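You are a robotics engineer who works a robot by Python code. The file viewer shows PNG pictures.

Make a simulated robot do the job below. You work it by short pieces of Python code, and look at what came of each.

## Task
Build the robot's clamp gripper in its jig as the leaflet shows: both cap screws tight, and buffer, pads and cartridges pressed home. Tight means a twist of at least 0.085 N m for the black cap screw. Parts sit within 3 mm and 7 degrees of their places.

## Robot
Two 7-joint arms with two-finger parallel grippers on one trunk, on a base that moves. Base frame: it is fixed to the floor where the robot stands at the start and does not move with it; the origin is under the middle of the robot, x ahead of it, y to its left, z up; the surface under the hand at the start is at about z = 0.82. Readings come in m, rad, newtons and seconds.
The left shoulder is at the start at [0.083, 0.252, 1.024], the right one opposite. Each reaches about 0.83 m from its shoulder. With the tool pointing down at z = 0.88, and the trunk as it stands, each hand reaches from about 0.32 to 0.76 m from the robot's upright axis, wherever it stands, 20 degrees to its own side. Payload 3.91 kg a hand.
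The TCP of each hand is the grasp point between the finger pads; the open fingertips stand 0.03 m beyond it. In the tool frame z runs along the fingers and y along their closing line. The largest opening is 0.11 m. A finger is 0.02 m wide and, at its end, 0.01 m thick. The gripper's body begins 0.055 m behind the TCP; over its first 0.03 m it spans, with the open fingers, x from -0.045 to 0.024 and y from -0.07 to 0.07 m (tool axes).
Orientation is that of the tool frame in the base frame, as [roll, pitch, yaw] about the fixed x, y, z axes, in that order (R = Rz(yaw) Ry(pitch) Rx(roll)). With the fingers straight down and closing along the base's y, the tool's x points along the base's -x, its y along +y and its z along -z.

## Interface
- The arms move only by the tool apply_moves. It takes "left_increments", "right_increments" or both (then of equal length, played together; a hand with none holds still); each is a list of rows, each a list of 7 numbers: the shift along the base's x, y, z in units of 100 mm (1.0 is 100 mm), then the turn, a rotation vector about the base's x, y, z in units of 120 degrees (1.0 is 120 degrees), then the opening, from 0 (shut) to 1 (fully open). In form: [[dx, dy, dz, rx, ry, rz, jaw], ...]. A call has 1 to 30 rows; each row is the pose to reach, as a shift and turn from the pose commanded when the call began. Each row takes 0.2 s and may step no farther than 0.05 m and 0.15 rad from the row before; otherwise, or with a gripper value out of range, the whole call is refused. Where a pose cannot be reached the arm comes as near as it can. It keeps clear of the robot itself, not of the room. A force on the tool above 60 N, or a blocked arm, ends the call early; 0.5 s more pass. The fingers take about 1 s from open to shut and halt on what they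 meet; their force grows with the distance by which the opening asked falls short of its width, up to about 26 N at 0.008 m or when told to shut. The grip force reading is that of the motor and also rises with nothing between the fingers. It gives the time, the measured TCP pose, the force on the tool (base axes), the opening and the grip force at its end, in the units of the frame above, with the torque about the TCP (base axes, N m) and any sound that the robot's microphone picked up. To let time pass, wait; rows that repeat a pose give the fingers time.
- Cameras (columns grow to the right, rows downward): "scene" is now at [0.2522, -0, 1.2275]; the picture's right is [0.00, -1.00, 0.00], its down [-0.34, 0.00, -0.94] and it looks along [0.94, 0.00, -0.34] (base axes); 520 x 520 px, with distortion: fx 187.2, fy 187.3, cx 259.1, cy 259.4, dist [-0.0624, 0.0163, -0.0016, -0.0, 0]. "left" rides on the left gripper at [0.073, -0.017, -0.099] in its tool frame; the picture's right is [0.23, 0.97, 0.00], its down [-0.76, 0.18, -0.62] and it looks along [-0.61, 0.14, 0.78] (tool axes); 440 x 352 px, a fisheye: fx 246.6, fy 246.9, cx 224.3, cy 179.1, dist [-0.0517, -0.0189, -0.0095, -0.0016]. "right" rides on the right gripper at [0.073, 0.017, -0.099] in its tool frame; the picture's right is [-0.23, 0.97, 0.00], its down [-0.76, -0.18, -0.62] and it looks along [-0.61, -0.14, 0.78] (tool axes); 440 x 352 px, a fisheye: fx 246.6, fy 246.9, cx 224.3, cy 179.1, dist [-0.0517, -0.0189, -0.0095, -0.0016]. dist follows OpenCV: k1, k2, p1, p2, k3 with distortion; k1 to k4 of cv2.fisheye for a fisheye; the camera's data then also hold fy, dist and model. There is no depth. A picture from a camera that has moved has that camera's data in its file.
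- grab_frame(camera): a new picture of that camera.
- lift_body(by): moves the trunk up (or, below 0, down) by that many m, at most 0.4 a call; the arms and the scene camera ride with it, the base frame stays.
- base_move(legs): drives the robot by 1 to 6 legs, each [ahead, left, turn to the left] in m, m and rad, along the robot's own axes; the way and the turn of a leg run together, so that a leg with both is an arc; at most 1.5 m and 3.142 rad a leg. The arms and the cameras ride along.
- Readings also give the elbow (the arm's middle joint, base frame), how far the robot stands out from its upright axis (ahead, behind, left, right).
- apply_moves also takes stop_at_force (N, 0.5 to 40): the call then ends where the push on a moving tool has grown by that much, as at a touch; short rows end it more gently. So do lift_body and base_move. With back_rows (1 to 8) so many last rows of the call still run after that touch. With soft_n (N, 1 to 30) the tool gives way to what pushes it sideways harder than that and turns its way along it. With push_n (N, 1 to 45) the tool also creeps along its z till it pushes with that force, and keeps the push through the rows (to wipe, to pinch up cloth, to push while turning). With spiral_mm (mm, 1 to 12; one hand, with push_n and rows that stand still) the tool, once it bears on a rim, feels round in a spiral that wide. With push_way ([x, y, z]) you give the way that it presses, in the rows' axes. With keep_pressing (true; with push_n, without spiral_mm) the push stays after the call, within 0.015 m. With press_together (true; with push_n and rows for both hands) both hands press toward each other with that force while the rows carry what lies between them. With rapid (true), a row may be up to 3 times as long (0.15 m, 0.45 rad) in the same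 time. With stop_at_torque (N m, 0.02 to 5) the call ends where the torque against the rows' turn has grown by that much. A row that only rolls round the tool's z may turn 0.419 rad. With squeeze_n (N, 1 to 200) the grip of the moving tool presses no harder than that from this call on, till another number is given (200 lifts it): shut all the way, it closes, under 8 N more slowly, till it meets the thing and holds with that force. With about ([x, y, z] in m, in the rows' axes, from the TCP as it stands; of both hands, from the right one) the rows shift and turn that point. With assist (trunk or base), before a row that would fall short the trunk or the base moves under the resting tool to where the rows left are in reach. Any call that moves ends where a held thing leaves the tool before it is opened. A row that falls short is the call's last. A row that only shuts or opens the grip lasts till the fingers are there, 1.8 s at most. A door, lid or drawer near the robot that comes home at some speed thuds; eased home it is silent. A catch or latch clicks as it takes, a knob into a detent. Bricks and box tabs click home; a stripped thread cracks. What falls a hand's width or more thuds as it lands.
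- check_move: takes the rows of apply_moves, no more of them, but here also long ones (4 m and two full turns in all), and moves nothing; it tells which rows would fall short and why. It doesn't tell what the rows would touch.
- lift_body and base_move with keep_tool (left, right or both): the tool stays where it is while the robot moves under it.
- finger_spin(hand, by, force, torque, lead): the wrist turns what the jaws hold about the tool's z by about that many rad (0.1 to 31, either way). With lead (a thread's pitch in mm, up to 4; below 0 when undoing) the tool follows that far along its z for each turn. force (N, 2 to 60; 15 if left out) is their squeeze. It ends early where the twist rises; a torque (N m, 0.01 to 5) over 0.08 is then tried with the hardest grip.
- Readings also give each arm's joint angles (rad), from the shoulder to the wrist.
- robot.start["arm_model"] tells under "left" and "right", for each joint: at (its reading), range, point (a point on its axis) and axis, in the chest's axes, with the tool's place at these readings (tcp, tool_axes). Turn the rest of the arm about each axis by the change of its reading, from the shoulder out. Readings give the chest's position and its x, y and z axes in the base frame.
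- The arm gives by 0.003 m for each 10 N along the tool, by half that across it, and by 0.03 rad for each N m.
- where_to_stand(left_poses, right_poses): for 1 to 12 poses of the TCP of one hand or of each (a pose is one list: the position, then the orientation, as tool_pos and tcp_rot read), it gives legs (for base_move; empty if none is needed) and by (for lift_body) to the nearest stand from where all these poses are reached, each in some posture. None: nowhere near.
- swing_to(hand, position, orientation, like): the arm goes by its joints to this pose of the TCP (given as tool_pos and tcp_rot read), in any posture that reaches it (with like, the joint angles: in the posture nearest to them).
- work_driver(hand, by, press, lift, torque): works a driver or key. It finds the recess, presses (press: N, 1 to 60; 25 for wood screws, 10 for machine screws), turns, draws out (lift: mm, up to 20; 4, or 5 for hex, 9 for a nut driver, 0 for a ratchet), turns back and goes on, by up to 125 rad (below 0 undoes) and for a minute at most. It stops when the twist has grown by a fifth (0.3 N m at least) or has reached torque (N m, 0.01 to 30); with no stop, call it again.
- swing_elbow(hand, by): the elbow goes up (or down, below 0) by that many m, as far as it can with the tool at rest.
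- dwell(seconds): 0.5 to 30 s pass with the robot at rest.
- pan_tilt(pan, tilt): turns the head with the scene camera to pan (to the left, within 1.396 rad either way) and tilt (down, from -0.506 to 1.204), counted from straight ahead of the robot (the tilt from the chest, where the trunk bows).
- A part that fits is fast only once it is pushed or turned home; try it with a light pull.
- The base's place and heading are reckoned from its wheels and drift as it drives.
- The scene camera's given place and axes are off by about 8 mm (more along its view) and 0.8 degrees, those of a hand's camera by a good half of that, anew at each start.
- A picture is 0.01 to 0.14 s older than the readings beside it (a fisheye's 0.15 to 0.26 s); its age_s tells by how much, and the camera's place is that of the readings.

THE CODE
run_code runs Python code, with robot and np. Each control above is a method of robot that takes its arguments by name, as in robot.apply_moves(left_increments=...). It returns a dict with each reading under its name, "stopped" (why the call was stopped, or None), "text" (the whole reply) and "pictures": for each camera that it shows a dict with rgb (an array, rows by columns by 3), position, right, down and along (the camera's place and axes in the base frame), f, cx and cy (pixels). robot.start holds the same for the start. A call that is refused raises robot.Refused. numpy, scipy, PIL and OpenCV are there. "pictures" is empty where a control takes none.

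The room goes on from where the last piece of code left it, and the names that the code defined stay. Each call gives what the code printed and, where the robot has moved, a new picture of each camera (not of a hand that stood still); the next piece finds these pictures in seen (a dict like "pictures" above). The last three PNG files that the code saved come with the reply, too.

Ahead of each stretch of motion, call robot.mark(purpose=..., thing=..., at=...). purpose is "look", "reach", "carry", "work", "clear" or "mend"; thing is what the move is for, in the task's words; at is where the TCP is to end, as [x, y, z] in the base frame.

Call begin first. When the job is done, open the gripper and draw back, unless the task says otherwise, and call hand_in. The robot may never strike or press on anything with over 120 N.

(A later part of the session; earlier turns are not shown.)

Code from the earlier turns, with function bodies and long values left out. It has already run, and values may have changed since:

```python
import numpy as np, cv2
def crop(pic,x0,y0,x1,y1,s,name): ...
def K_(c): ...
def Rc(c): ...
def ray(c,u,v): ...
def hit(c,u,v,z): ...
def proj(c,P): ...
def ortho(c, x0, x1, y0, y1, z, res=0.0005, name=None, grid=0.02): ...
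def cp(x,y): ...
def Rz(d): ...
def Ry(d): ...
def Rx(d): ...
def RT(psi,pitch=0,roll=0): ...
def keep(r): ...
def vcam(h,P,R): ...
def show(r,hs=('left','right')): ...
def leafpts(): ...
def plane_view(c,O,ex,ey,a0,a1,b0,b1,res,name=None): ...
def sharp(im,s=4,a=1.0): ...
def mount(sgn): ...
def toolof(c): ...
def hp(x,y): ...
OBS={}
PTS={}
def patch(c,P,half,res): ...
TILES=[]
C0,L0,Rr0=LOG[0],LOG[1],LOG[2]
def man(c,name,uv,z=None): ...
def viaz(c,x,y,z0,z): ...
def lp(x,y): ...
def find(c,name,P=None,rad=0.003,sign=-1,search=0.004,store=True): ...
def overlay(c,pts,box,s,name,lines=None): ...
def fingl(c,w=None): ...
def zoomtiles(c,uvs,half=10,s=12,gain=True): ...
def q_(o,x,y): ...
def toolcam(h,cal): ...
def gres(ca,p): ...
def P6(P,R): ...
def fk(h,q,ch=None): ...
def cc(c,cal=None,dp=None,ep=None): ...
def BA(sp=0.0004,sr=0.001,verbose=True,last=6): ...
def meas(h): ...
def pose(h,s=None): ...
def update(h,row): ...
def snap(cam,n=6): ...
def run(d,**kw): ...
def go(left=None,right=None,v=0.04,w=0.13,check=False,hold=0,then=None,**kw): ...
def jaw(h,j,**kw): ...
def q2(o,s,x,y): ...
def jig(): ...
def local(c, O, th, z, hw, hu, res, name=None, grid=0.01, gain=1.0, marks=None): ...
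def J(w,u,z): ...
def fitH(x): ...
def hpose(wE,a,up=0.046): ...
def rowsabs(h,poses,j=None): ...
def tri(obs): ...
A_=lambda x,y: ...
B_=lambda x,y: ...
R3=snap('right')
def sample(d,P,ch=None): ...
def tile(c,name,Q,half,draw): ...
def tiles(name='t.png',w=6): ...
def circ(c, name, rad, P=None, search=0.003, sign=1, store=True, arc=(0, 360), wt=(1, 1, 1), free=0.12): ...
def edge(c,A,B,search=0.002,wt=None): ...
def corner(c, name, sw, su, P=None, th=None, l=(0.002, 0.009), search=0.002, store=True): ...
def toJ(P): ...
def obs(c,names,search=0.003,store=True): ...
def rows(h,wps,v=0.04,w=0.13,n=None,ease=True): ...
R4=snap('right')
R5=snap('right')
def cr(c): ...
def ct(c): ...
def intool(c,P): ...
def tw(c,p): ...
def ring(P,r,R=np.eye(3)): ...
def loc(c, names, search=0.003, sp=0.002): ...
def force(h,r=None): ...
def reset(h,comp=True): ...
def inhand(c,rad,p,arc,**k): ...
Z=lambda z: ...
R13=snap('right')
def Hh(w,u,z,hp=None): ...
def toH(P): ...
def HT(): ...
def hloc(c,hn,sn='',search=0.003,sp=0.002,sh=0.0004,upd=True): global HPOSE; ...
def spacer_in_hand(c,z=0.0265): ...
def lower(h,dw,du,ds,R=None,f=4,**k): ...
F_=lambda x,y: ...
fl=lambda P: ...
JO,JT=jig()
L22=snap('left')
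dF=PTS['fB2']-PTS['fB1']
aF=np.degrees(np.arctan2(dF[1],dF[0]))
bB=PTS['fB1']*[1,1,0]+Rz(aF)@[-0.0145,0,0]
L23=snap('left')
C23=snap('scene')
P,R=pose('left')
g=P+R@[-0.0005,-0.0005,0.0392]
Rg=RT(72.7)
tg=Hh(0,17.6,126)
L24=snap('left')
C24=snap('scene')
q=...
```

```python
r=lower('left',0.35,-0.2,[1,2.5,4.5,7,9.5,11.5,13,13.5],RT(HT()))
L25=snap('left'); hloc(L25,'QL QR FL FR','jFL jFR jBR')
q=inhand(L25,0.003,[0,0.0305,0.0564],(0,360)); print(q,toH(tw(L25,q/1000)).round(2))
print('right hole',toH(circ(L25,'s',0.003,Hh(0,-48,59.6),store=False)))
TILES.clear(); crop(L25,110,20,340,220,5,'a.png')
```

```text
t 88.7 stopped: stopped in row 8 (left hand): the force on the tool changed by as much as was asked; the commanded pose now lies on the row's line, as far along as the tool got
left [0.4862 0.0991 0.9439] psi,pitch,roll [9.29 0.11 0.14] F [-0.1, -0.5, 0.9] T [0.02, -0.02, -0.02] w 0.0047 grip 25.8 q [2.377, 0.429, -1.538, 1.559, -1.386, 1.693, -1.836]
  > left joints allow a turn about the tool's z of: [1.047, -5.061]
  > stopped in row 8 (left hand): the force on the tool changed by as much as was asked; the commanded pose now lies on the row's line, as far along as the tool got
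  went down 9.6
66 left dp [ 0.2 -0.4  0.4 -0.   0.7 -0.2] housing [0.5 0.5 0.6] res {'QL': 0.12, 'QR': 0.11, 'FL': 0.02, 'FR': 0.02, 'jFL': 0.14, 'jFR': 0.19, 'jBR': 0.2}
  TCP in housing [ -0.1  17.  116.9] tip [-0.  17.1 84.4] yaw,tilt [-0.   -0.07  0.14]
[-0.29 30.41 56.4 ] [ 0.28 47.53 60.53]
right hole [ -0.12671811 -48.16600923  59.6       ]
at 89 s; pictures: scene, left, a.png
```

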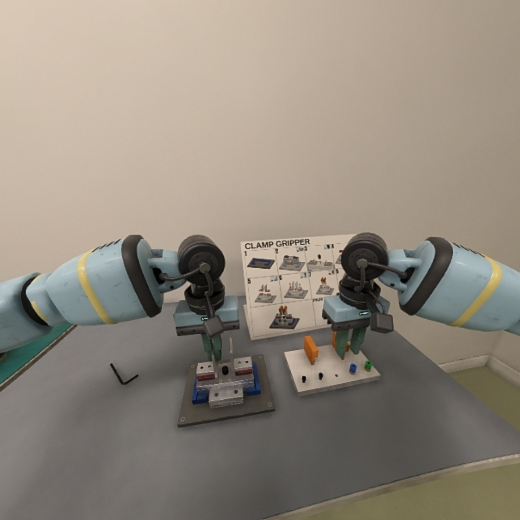

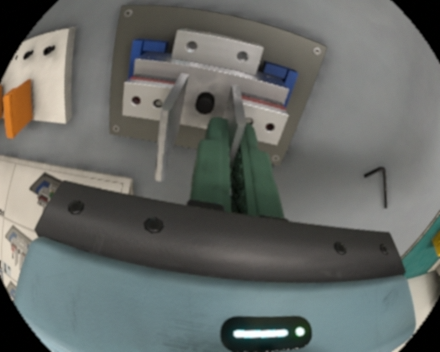

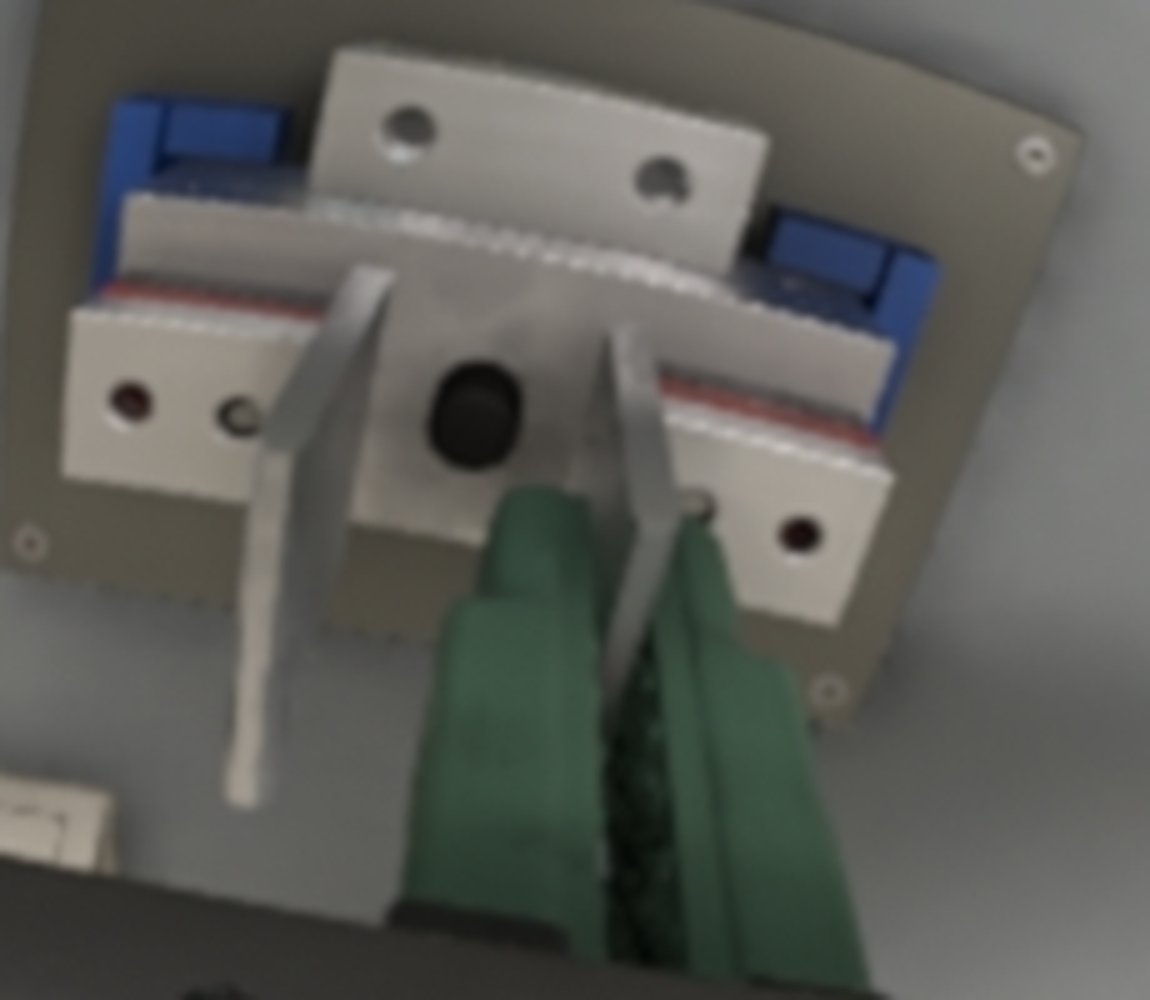

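```python
SC={}
for n,u in(('s1',-0.1703),('s2',-0.2105)):
    ob=[]
    for c in(R3,R4,R5,R13):
        Q=circ(c,n,0.0043,J(-0.0298,u,0.8478),store=False,arc=(-50,110),free=0.03); ob.append((c,proj(cc(c),Q)[0])); print(n,toJ(Q).round(4))
    SC[n]=J(-0.0298,u,0.8478); print(toJ(tri(ob)[0]),tri(ob)[1])
TILES.clear()
P,R=pose('left')
robot.mark(purpose='clear',thing='L finger',at=[0.45,0.34,0.99])
r=run({'left':rowsabs('left',[(P-[0,0,0.0007],None,0.0),(P-[0,0,0.0007],None,0.15)])})
robot.mark(purpose='reach',thing='cap screw',at=(SC['s1']+[0,0,0.0285]).tolist())
r=go(left=[(P+[0,0,0.042],None,0.17,1.8),(P+[-0.008,0.05,0.058],None,0.2),([0.45,0.34,0.99],RT(9),0.25)],right=[(SC['s1']+[0,-0.005,0.075],RT(JT),0.22),(SC['s1']+[0,0,0.042],RT(JT),0.2,1.5)])
R15=snap('right'); L26=snap('left'); C26=snap('scene')
loc(R15,'jFR jBR jFL tFL tFR tBL blue green')
for z in(0.8468,0.8478,0.8488): print(intool(R15,circ(R15,'top',0.0043,SC['s1']*[1,1,0]+[0,0,z],store=False,arc=(-80,95),free=0.03)))
print(intool(R15,circ(R15,'foot',0.0028,SC['s1']*[1,1,0]+[0,0,PTS['tFL'][2]],store=False,arc=(110,265),free=0.03)))
tiles(); crop(R15,150,70,310,200,7,'a.png')
```

```text
s1 [-0.0298 -0.1701  0.8478]
s1 [-0.0299 -0.1701  0.8478]
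s1 [-0.0298 -0.1701  0.8478]
s1 [-0.03   -0.1702  0.8478]
[-0.03006009 -0.17027032  0.84812093] [0.06, 0.07, 0.03, 0.05]
s2 [-0.0298 -0.2102  0.8478]
s2 [-0.0298 -0.2099  0.8478]
s2 [-0.0298 -0.21    0.8478]
s2 [-0.03   -0.2101  0.8478]
[-0.03042914 -0.2102455   0.84883889] [0.13, 0.11, 0.04, 0.03]
   left read-aim mm [0.9 0.3 0.7] [1.1 1.1 0. ] deg [-0.03  0.07 -0.01]
t 89.6 stopped: None
left [0.4866 0.0994 0.9433] psi,pitch,roll [9.28 0.07 0.13] F [0.2, -0.2, 1.5] T [-0.01, 0.0, 0.04] w 0.0164 grip 0.1 q [2.374, 0.431, -1.538, 1.555, -1.386, 1.693, -1.841]
  > left joints allow a turn about the tool's z of: [1.047, -5.061]
   left read-aim mm [ 0.9 -2.2 -0.3] [ 0.1 -0.4 -1.6] deg [-0.4   0.11 -0.2 ]
   right read-aim mm [-1.1  0.6  2.4] [-0.9 -0.7  2.1] deg [ 0.12 -0.14 -0.18]
t 92.3 stopped: None
left [0.4502 0.3394 0.9896] psi,pitch,roll [ 8.91 -0.08 -0.18] F [0.5, -0.1, 0.6] T [0.0, -0.01, -0.01] w 0.0285 grip 0.1 q [2.447, 1.012, -1.482, 1.73, -1.361, 1.862, -2.232]
right [ 0.4861 -0.0916  0.8911] psi,pitch,roll [9.15 0.09 0.05] F [-0.8, 1.2, -0.2] T [-0.02, 0.02, 0.01] w 0.023 grip 0.1 q [2.199, 0.424, -1.45, 1.595, -1.541, 1.702, -2.124]
  > left joints allow a turn about the tool's z of: [0.698, -5.236]
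  > right joints allow a turn about the tool's z of: [5.061, -0.873]
67 right {'jFR': [-0.7, -0.3], 'jBR': [-1.3, -0.1], 'jFL': [3.0, 0.2], 'tFL': [-0.3, -0.1], 'tFR': [-0.1, 0.7], 'tBL': [-1.6, -2.7], 'blue': [-0.2, 0.9], 'green': [-0.1, 0.8]}
  dp [-0.4  0.3  0.3 -1.  -3.  -1. ] res {'jFR': 0.49, 'jBR': 0.42, 'jFL': 2.62, 'tFL': 0.05, 'tFR': 0.12, 'tBL': 3.0, 'blue': 0.32, 'green': 0.16}
  tool in jig [-0.0304 -0.1701  0.8916] tip [-0.0303 -0.1701  0.8588]
[-0.00074821  0.0001876   0.04481169]
[-0.00018752  0.00029624  0.04380919]
[0.00036864 0.00040339 0.04280671]
[0.00018505 0.00035093 0.05812935]
at 92 s; pictures: scene, right, left, t.png, a.png
```

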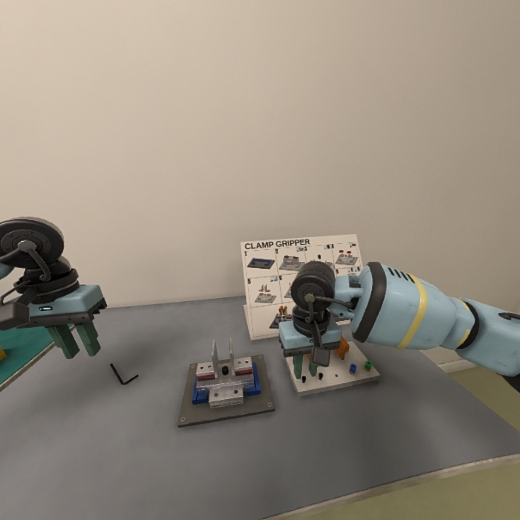

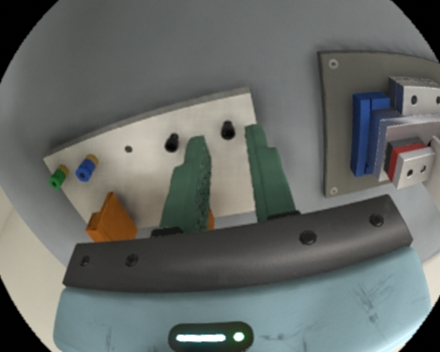

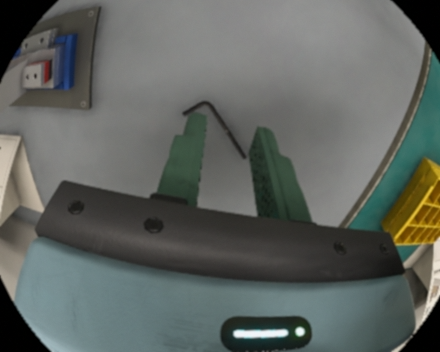

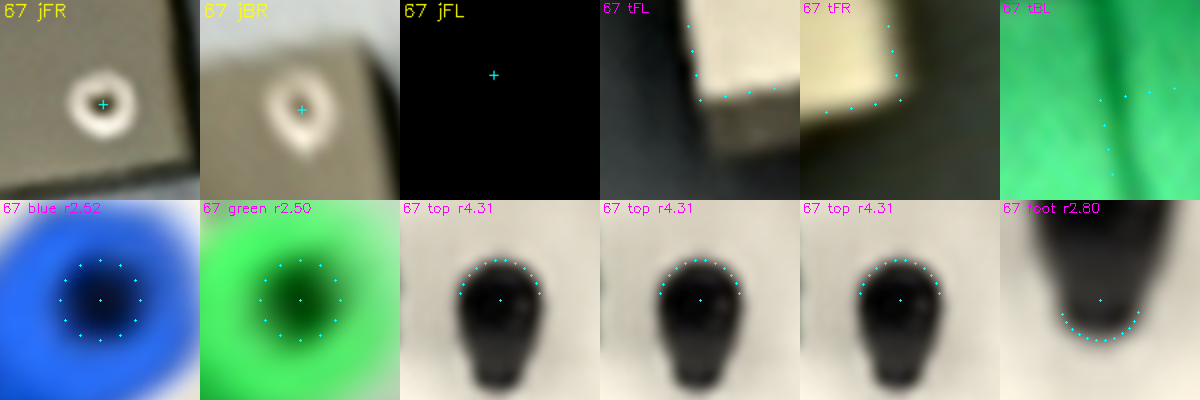

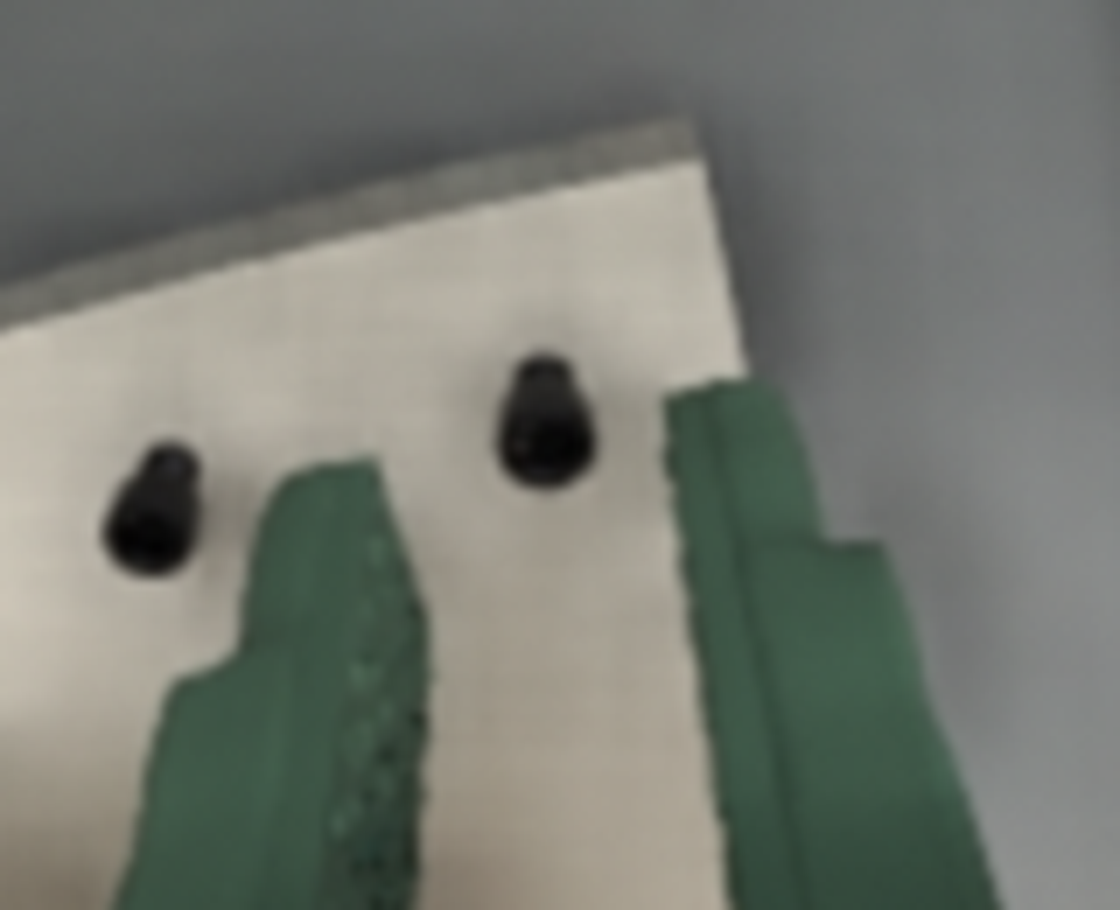

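```python
del OBS[(R15['id'],'jFL')],OBS[(R15['id'],'tBL')]
loc(R15,'jFR jBR tFL tFR blue green')
o=intool(R15,circ(R15,'top',0.0043,SC['s1']*[1,1,0]+[0,0,0.8483],store=False,arc=(-80,95),free=0.03)); print(o,intool(R15,circ(R15,'foot',0.0028,SC['s1']*[1,1,0]+[0,0,PTS['tFL'][2]],store=False,arc=(110,265),free=0.03)))
P,R=pose('right'); g=P+R@[o[0],o[1]+0.0001,o[2]-0.0279]
r=run({'right':rowsabs('right',[(P+(g-P)*0.55,None,0.18),(P+(g-P)*0.95,None,0.15),(g,None,0.13),(g,None,0.0)])})
R16=snap('right'); loc(R16,'jFR jBR tFL tFR blue green'); print('head top in tool z',ct(R16)[2]-0.8483)
TILES.clear(); zt=ct(R16)[2]-0.8483; print(inhand(R16,0.0043,[0,0,zt],(-80,60))); crop(R16,180,100,280,180,12,'a.png')
```

```text
67 right {'jFR': [-0.3, -0.1], 'jBR': [-0.5, 0.2], 'tFL': [-0.0, 0.0], 'tFR': [0.0, -0.2], 'blue': [0.1, 0.3], 'green': [0.2, -0.1]}
  dp [ 0.  -0.   0.7  0.8 -0.7 -1.9] res {'jFR': 0.12, 'jBR': 0.15, 'tFL': 0.22, 'tFR': 0.14, 'blue': 0.18, 'green': 0.04}
  tool in jig [-0.0303 -0.1703  0.8918] tip [-0.0302 -0.1703  0.859 ]
[-0.00001615  0.00033368  0.04351119] [0.0000909  0.00033285 0.05833266]
   right read-aim mm [-1.   0.   0.1] [0.7 0.8 1.3] deg [ 0.06 -0.12  0.02]
t 93.8 stopped: None
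right [ 0.486  -0.091   0.8757] psi,pitch,roll [9.15 0.14 0.07] F [-0.1, 0.0, 2.3] T [0.03, 0.01, 0.0] w 0.0076 grip 26.2 q [2.176, 0.428, -1.461, 1.602, -1.564, 1.679, -2.122]
  > right joints allow a turn about the tool's z of: [5.061, -0.873]
70 right {'jFR': [-0.5, 0.2], 'jBR': [-0.6, 0.6], 'tFL': [-0.2, 0.5], 'tFR': [-0.0, 1.5], 'blue': [-0.1, 1.7], 'green': [-0.0, 1.8]}
  dp [ 0.1 -0.4  0.8 -0.4  0.4 -2.2] res {'jFR': 0.21, 'jBR': 0.18, 'tFL': 0.08, 'tFR': 0.19, 'blue': 0.26, 'green': 0.09}
  tool in jig [-0.0304 -0.1702  0.8764] tip [-0.0303 -0.1702  0.8436]
head top in tool z 0.02814756174958244
[-0.15 -0.48 28.15]
at 94 s; pictures: scene, right, a.png
```

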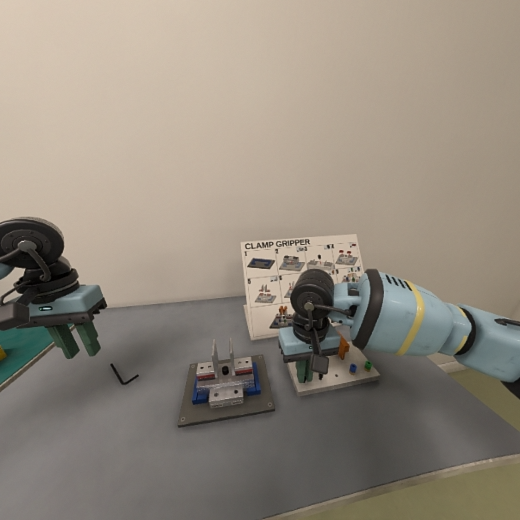

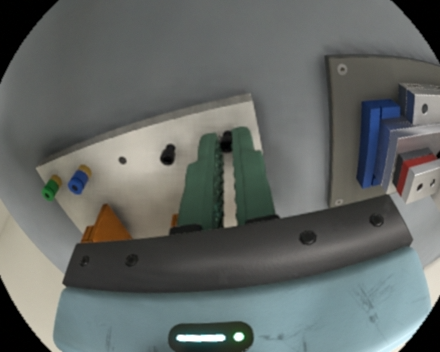

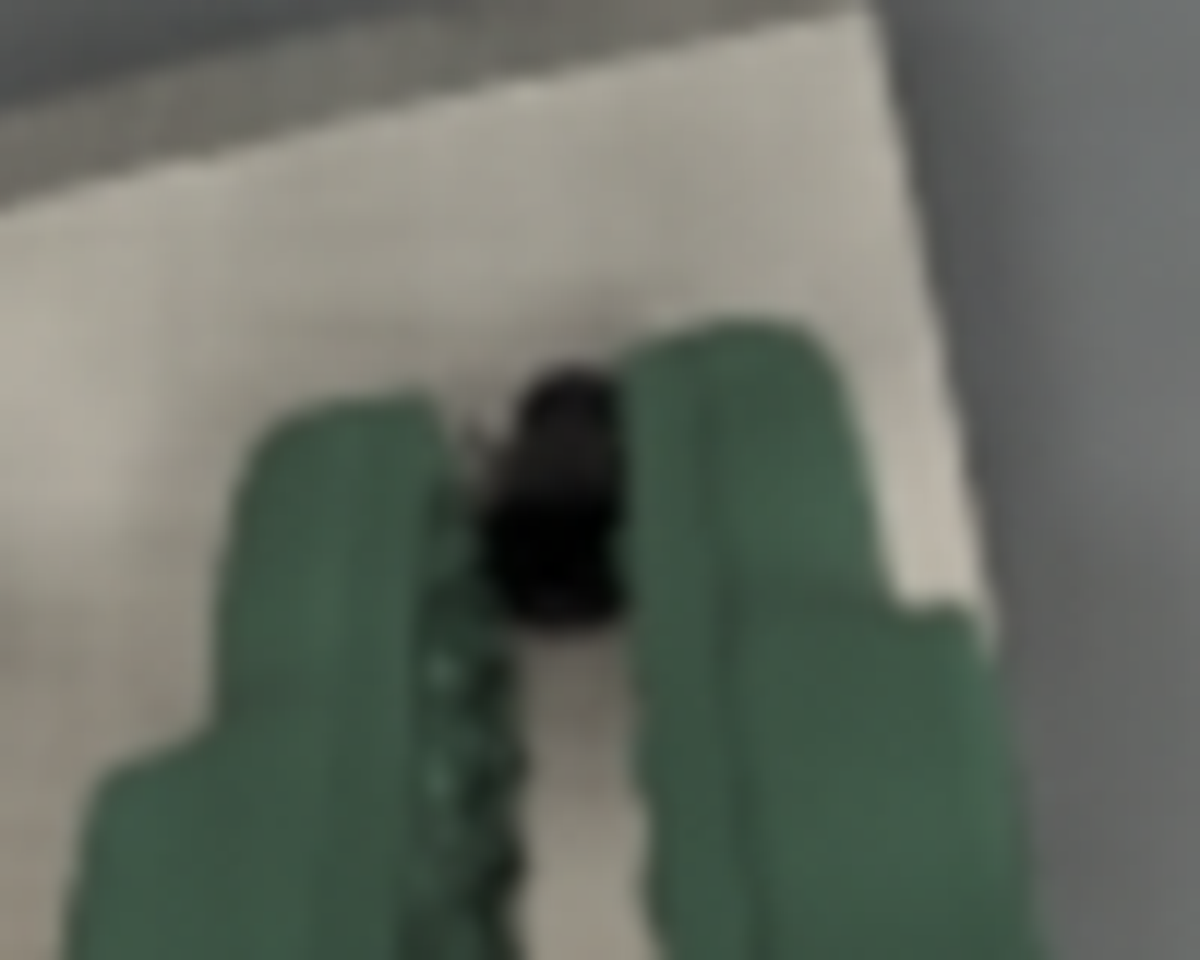

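```python
P,R=pose('right')
robot.mark(purpose='carry',thing='cap screw',at=Hh(0,-48,100).tolist())
r=run({'right':rowsabs('right',[(P+[0,0,z],None) for z in(0.004,0.0085,0.009)])})
R17=snap('right'); print(inhand(R17,0.0043,[0,0,zt],(-80,60))); crop(R17,180,100,280,180,12,'a.png'); TILES.clear()
```

```text
right read-aim mm [ 1.2 -0.3 -0.6] [ 1.6 -0.4 -0.9] deg [-0.04  0.05 -0.06]
t 94.8 stopped: None
right [ 0.4864 -0.0911  0.8845] psi,pitch,roll [9.14 0.12 0.06] F [-0.6, 0.9, -0.4] T [0.01, 0.06, -0.01] w 0.008 grip 26.3 q [2.189, 0.422, -1.454, 1.59, -1.552, 1.693, -2.128]
  > right joints allow a turn about the tool's z of: [5.061, -0.873]
[ 0.09 -0.51 28.15]
at 95 s; pictures: scene, right, a.png
```

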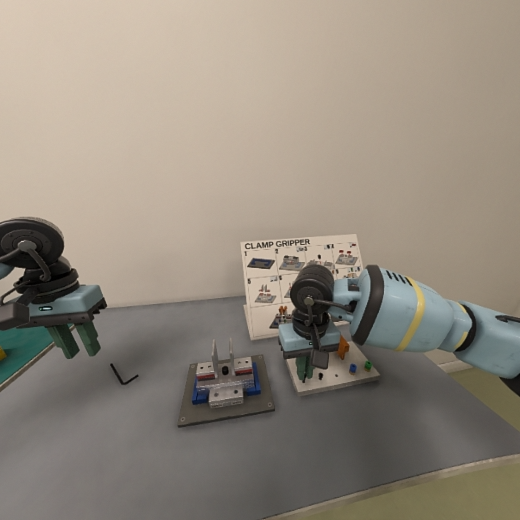

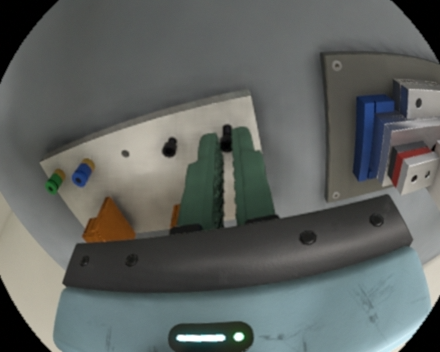

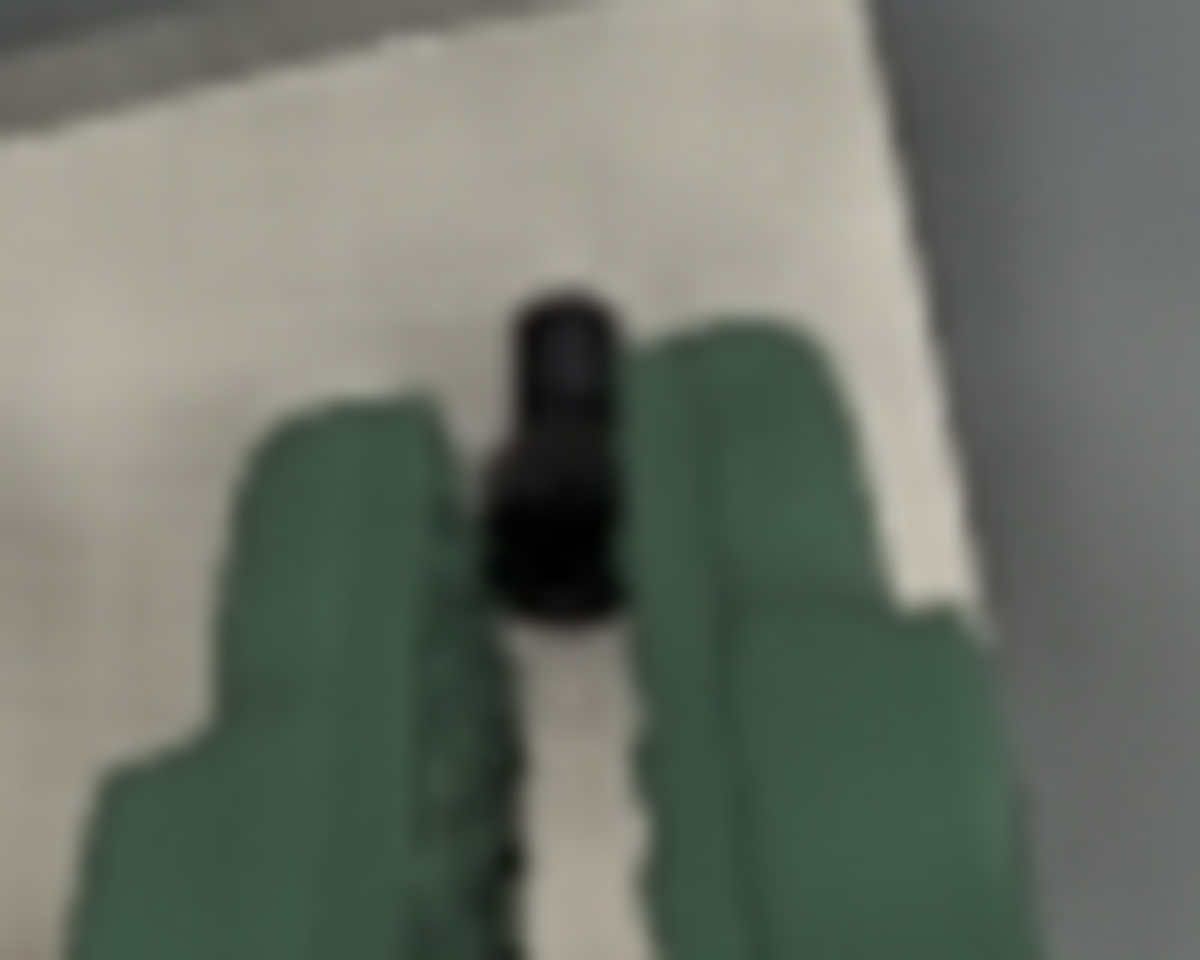

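```python
r=keep(robot.dwell(seconds=1.0)); show(r,['right'])
R18=snap('right'); print(inhand(R18,0.0043,[0,0,zt],(-80,60))); TILES.clear()
```

```text
t 95.8 stopped: None
right [ 0.4864 -0.0911  0.8845] psi,pitch,roll [9.14 0.12 0.06] F [-1.6, -1.0, 0.3] T [-0.01, 0.04, 0.03] w 0.008 grip 25.9 q [2.189, 0.422, -1.454, 1.59, -1.552, 1.693, -2.128]
  > left_mean force: [-0.05, 0.07, 0.08]
  > right_mean force: [-0.84, 0.06, -0.01]
[ 0.08 -0.46 28.15]
at 96 s; pictures: scene
```

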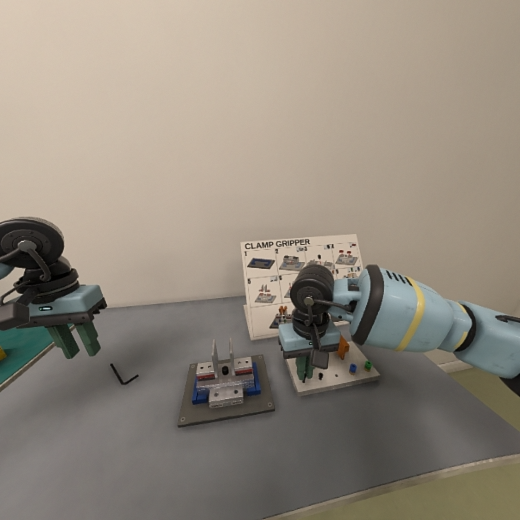

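```python
P,R=pose('right'); tg=Hh(0,-48,124)
r=go(right=[(P+[0,0,0.018],None,None,1.5),(P+[-0.001,0.03,0.07],None,None,1.5),(tg+[0,-0.015,0.016],RT(HT()),None),(tg,RT(HT()),None,1.3)])
R19=snap('right'); C27=snap('scene'); L27=snap('left')
crop(R19,150,30,370,200,5.5,'a.png'); crop(C27,215,330,275,390,16,'b.png')
```

```text
right read-aim mm [ 0.3 -0.5  0.8] [-0.4  1.3  0.4] deg [ 0.06 -0.11  0.19]
t 97.8 stopped: None
right [0.4968 0.0347 0.9517] psi,pitch,roll [9.36 0.05 0.02] F [-0.2, 0.3, -0.4] T [0.0, 0.01, 0.01] w 0.008 grip 25.9 q [2.363, 0.037, -1.492, 1.192, -1.422, 1.719, -2.133]
  > right joints allow a turn about the tool's z of: [5.236, -0.873]
at 98 s; pictures: scene, right, a.png, b.png
```

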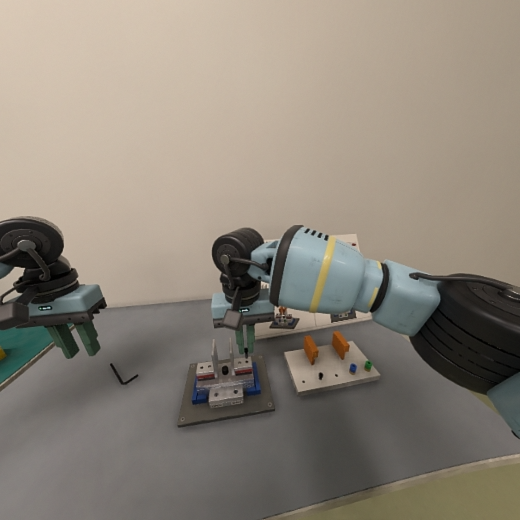

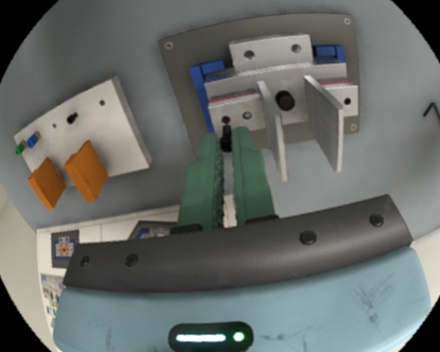

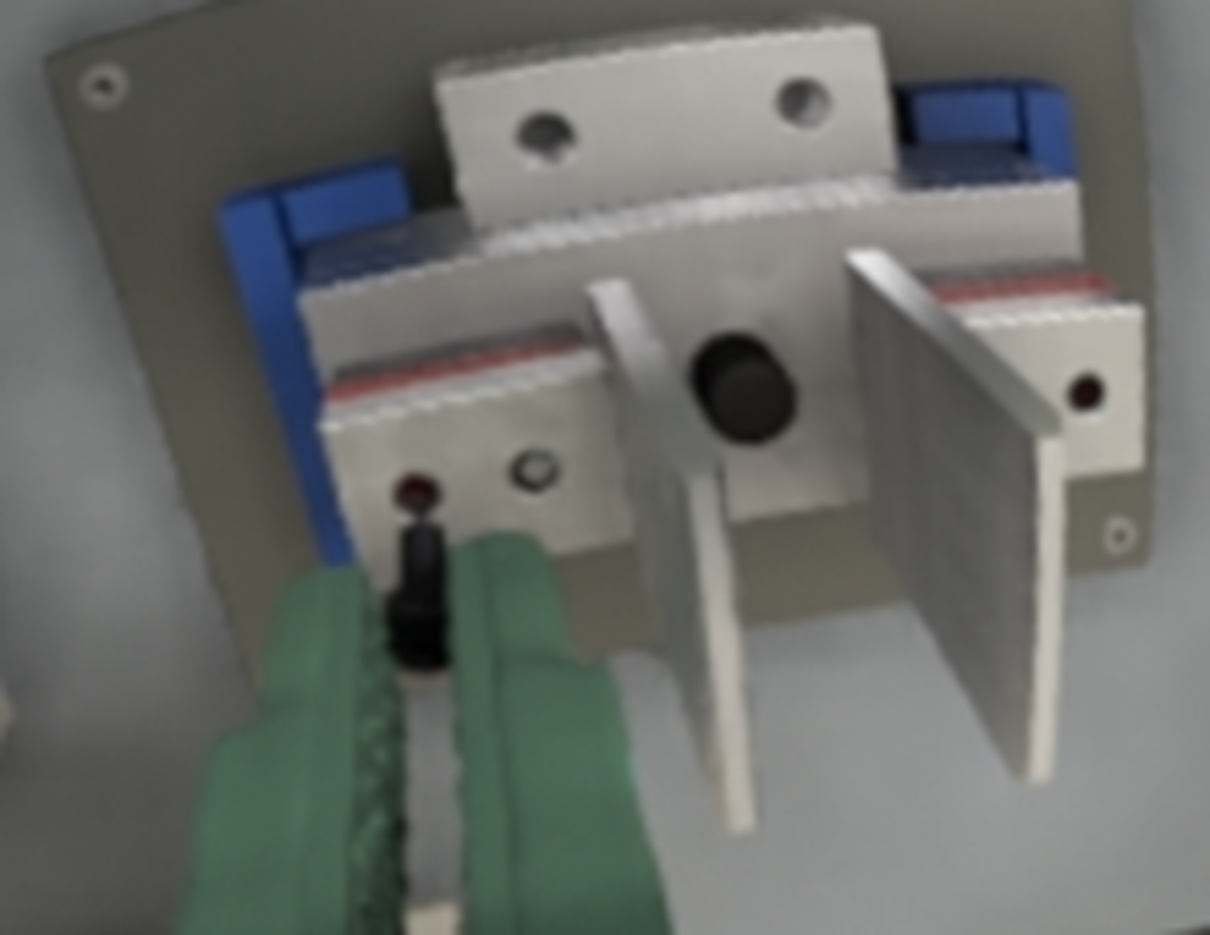

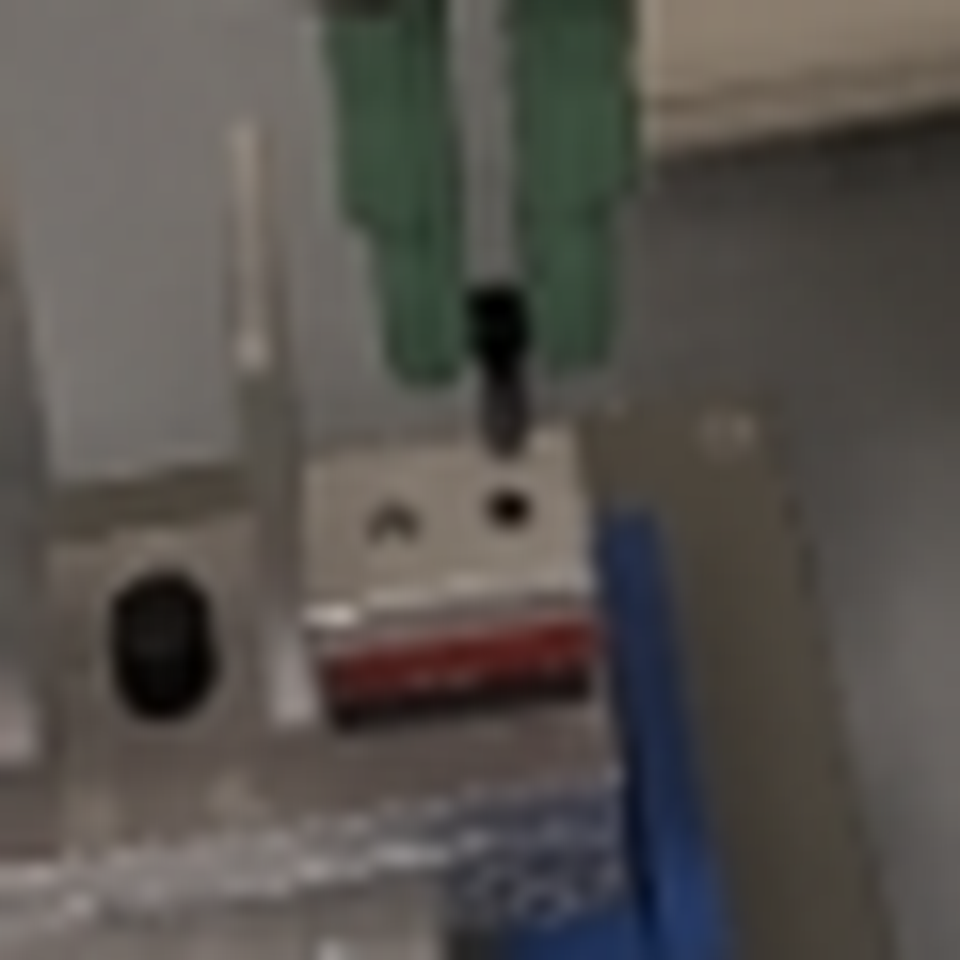

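```python
hloc(R19,'PL PR QL QR FL FR','jFL jFR jBL tFL tBL')
hR=circ(R19,'hole',0.003,Hh(0,-48,59.8),store=False); print('hole',toH(hR),intool(R19,hR)*1000); print('left hole',toH(circ(R19,'hole',0.003,Hh(0,48,59.8),store=False)))
print(inhand(R19,0.0043,[0,0,0.0283],(-80,60)))
for z in(0.0503,0.0533,0.0563): print(inhand(R19,0.0022,[0,0,z],(100,265)))
tiles()
overlay(C27,[],(230,340,265,372),28,'a.png',[ring(tw(R19,[0,0,0.0283]),0.00425),ring(tw(R19,[0,0,0.0533]),0.0022),ring(hR,0.003)])
local(R19,Hh(0,0,0),HT(),0.8274+0.1118,0.04,0.05,0.0001,'b.png',grid=0.005);
```

```text
73 right dp [-0.   0.3  1.4 -0.5 -0.3  0.9] housing [ 0.5  0.5 -0.4] res {'PL': 0.12, 'PR': 0.39, 'QL': 0.11, 'QR': 0.18, 'FL': 0.1, 'FR': 0.04, 'jFL': 0.08, 'jFR': 0.07, 'jBL': 0.07, 'tFL': 0.04, 'tBL': 0.16}
  TCP in housing [  0.1 -47.4 125.7] tip [  0.1 -47.4  93.2] yaw,tilt [ 0.19 -0.06 -0.01]
hole [ -0.1839864  -48.30992101  59.8       ] [ 0.33815035 -0.90309048 65.8659491 ]
left hole [ 0.54006305 47.98261915 59.8       ]
[ 0.02 -0.48 28.3 ]
[ 1.42 -0.16 50.3 ]
[ 0.01 -0.47 53.3 ]
[-1.41 -0.79 56.3 ]
at 98 s; pictures: t.png, a.png, b.png
```

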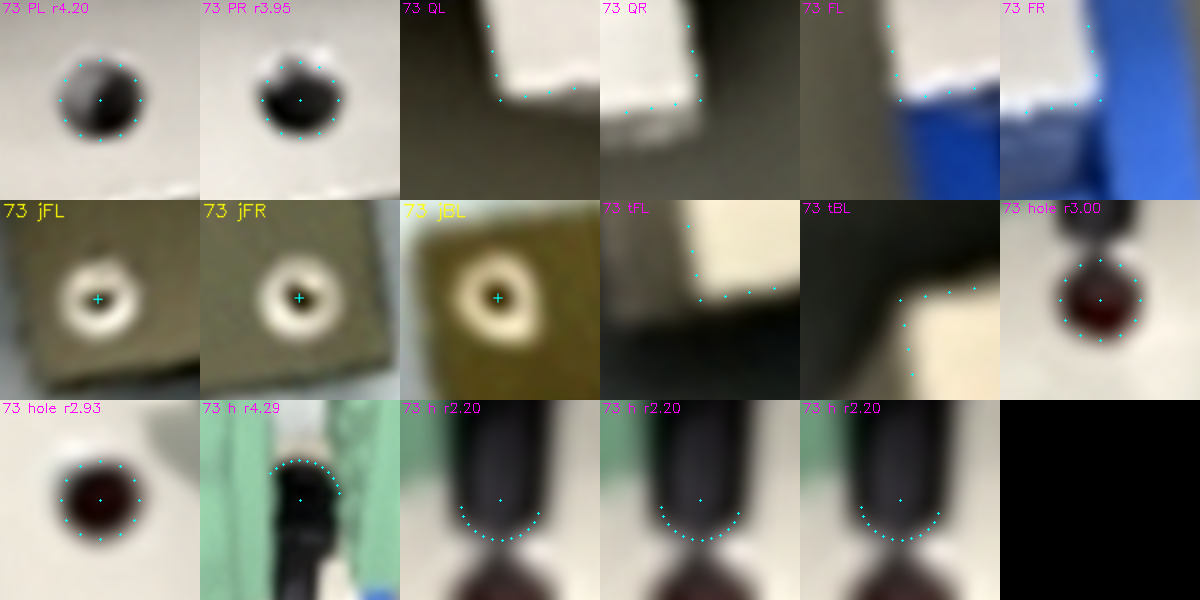

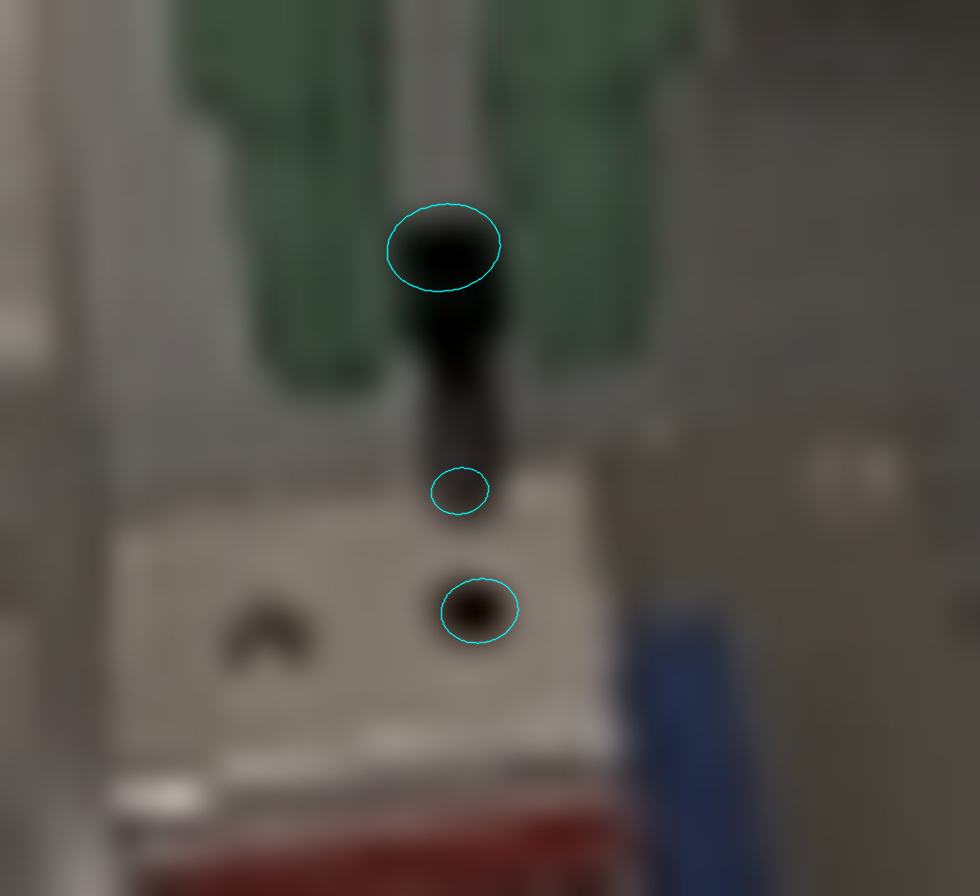

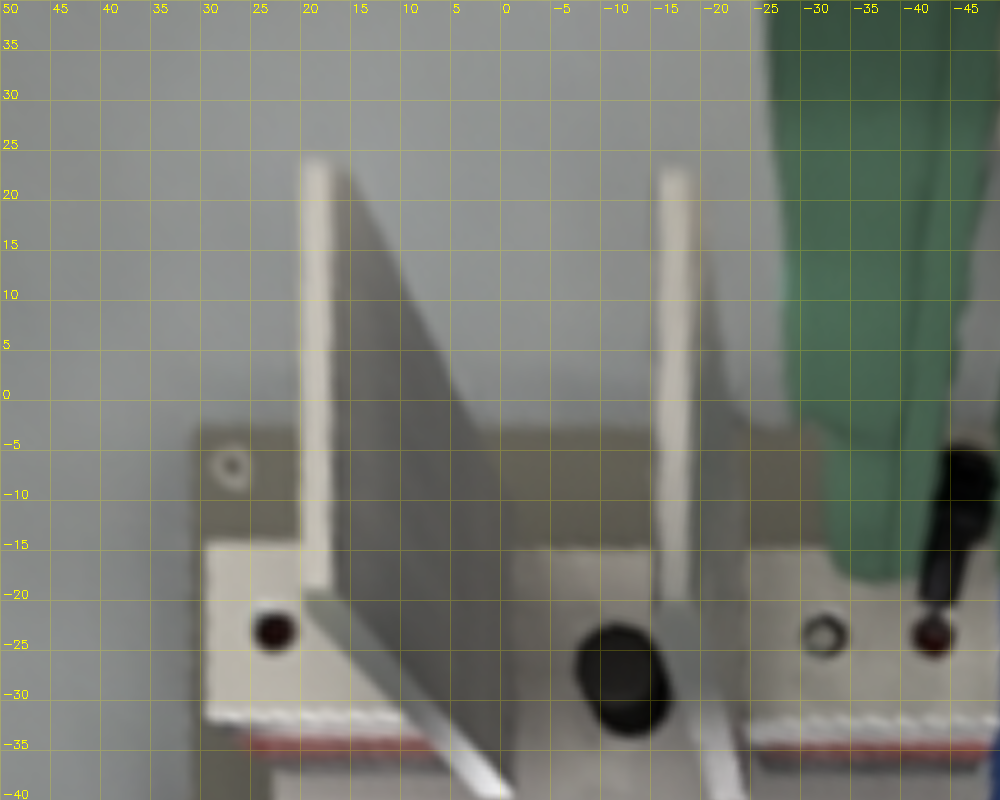

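```python
r=lower('right',-0.25,-0.3,[4,8,11,13,15.5,19,22,25,27.5,29.5,31,32.5,33.5],RT(HT()),f=3.5)
R20=snap('right'); hloc(R20,'PL QL QR FL FR','jFL jFR tFL'); print(inhand(R20,0.0043,[0,0,0.0283],(-80,60))); TILES.clear()
crop(R20,150,30,370,200,5.5,'a.png')
```

```text
t 99.2 stopped: stopped in row 4 (right hand): the force on the tool changed by as much as was asked; the commanded pose now lies on the row's line, as far along as the tool got
right [0.4961 0.0336 0.9427] psi,pitch,roll [9.36 0.07 0.02] F [0.5, 0.1, 0.6] T [-0.02, 0.02, 0.04] w 0.008 grip 26.4 q [2.347, 0.047, -1.499, 1.213, -1.431, 1.707, -2.121]
  > right joints allow a turn about the tool's z of: [5.236, -0.873]
  > stopped in row 4 (right hand): the force on the tool changed by as much as was asked; the commanded pose now lies on the row's line, as far along as the tool got
  went down 9.0
76 right dp [-0.3 -0.7 -0.2 -0.3  0.1 -0.4] housing [ 0.5  0.4 -0.6] res {'PL': 0.13, 'QL': 0.16, 'QR': 0.15, 'FL': 0.04, 'FR': 0.13, 'jFL': 0.11, 'jFR': 0.09, 'tFL': 0.04}
  TCP in housing [ -1.3 -49.4 115.1] tip [ -1.3 -49.4  82.6] yaw,tilt [ 0.12 -0.07  0.01]
[ 0.02 -0.48 28.3 ]
at 99 s; pictures: scene, right, a.png
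```

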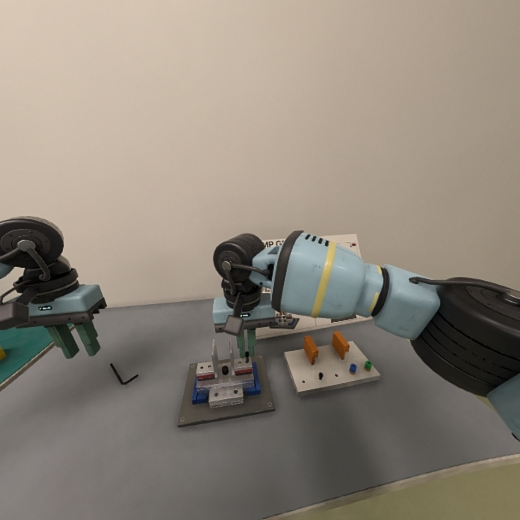

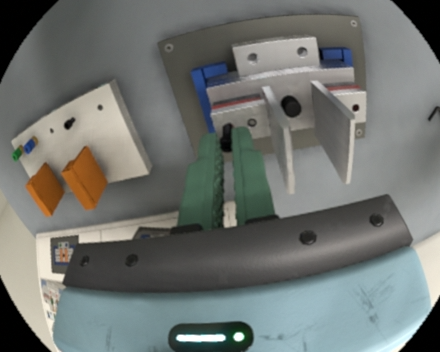

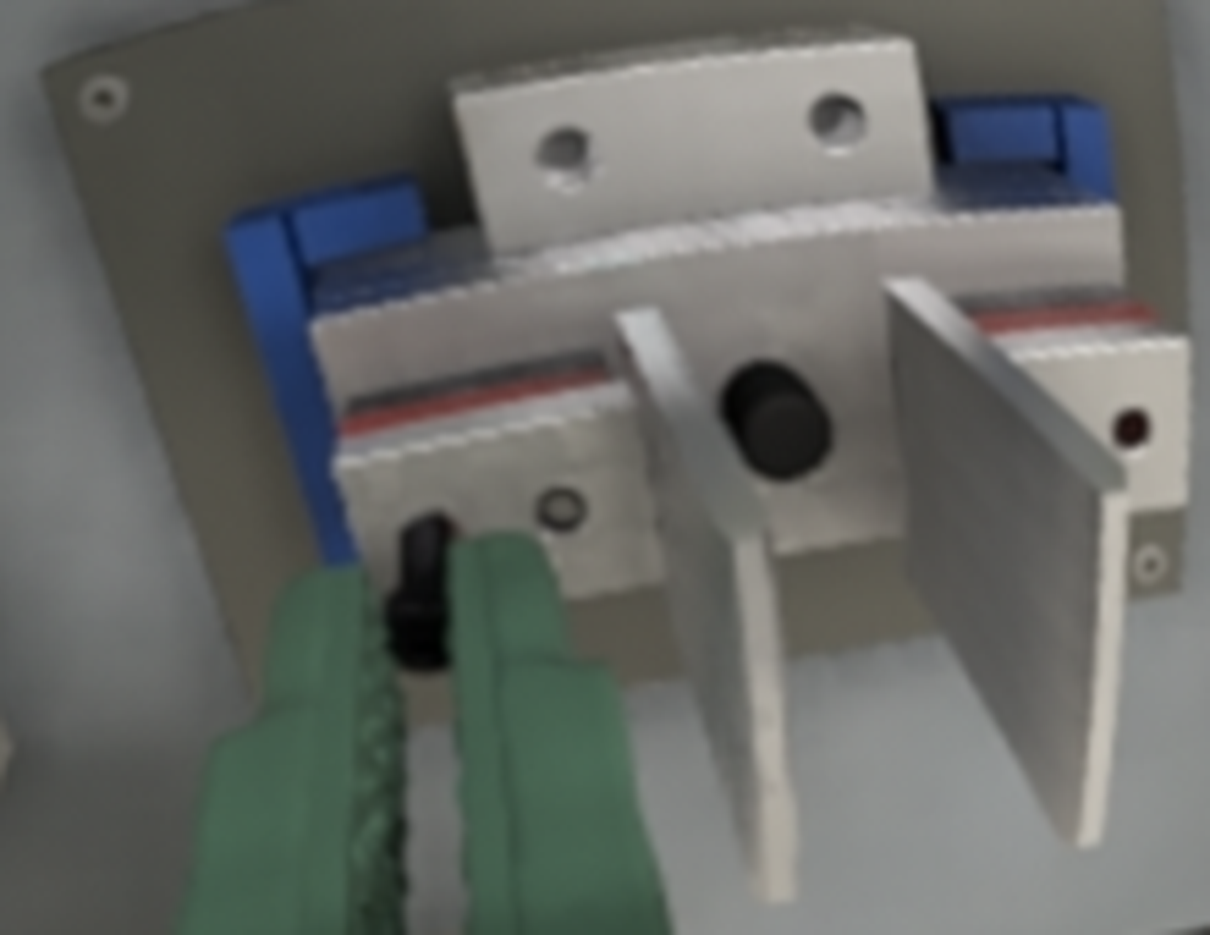

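```python
r=lower('right',1.15,1.6,[0,0.5,2,4.5,8,11.5,15,17,18.5,20,21.5,23],RT(HT()),f=3.5)
R21=snap('right'); hloc(R21,'PL QL QR FL FR','jFL jFR tFL'); print(inhand(R21,0.0043,[0,0,0.0283],(-80,60))); TILES.clear()
crop(R21,150,30,370,200,5.5,'a.png')
```

```text
t 101.8 stopped: stopped in row 11 (right hand): the force on the tool changed by as much as was asked; the commanded pose now lies on the row's line, as far along as the tool got
right [0.4972 0.0345 0.9263] psi,pitch,roll [ 9.29 -0.03  0.06] F [-0.2, 0.1, 0.4] T [0.03, 0.01, -0.02] w 0.008 grip 25.8 q [2.323, 0.045, -1.513, 1.218, -1.45, 1.684, -2.119]
  > right joints allow a turn about the tool's z of: [5.236, -0.873]
  > stopped in row 11 (right hand): the force on the tool changed by as much as was asked; the commanded pose now lies on the row's line, as far along as the tool got
  went down 16.3
77 right dp [ 0.1  0.2 -0.1 -0.8 -0.1 -0.1] housing [ 0.6  0.  -0.5] res {'PL': 0.15, 'QL': 0.09, 'QR': 0.13, 'FL': 0.1, 'FR': 0.18, 'jFL': 0.15, 'jFR': 0.06, 'tFL': 0.09}
  TCP in housing [  0.5 -47.6  98.9] tip [  0.5 -47.6  66.4] yaw,tilt [0.07 0.03 0.01]
[ 0.68 -0.48 28.3 ]
at 102 s; pictures: scene, right, a.png
```

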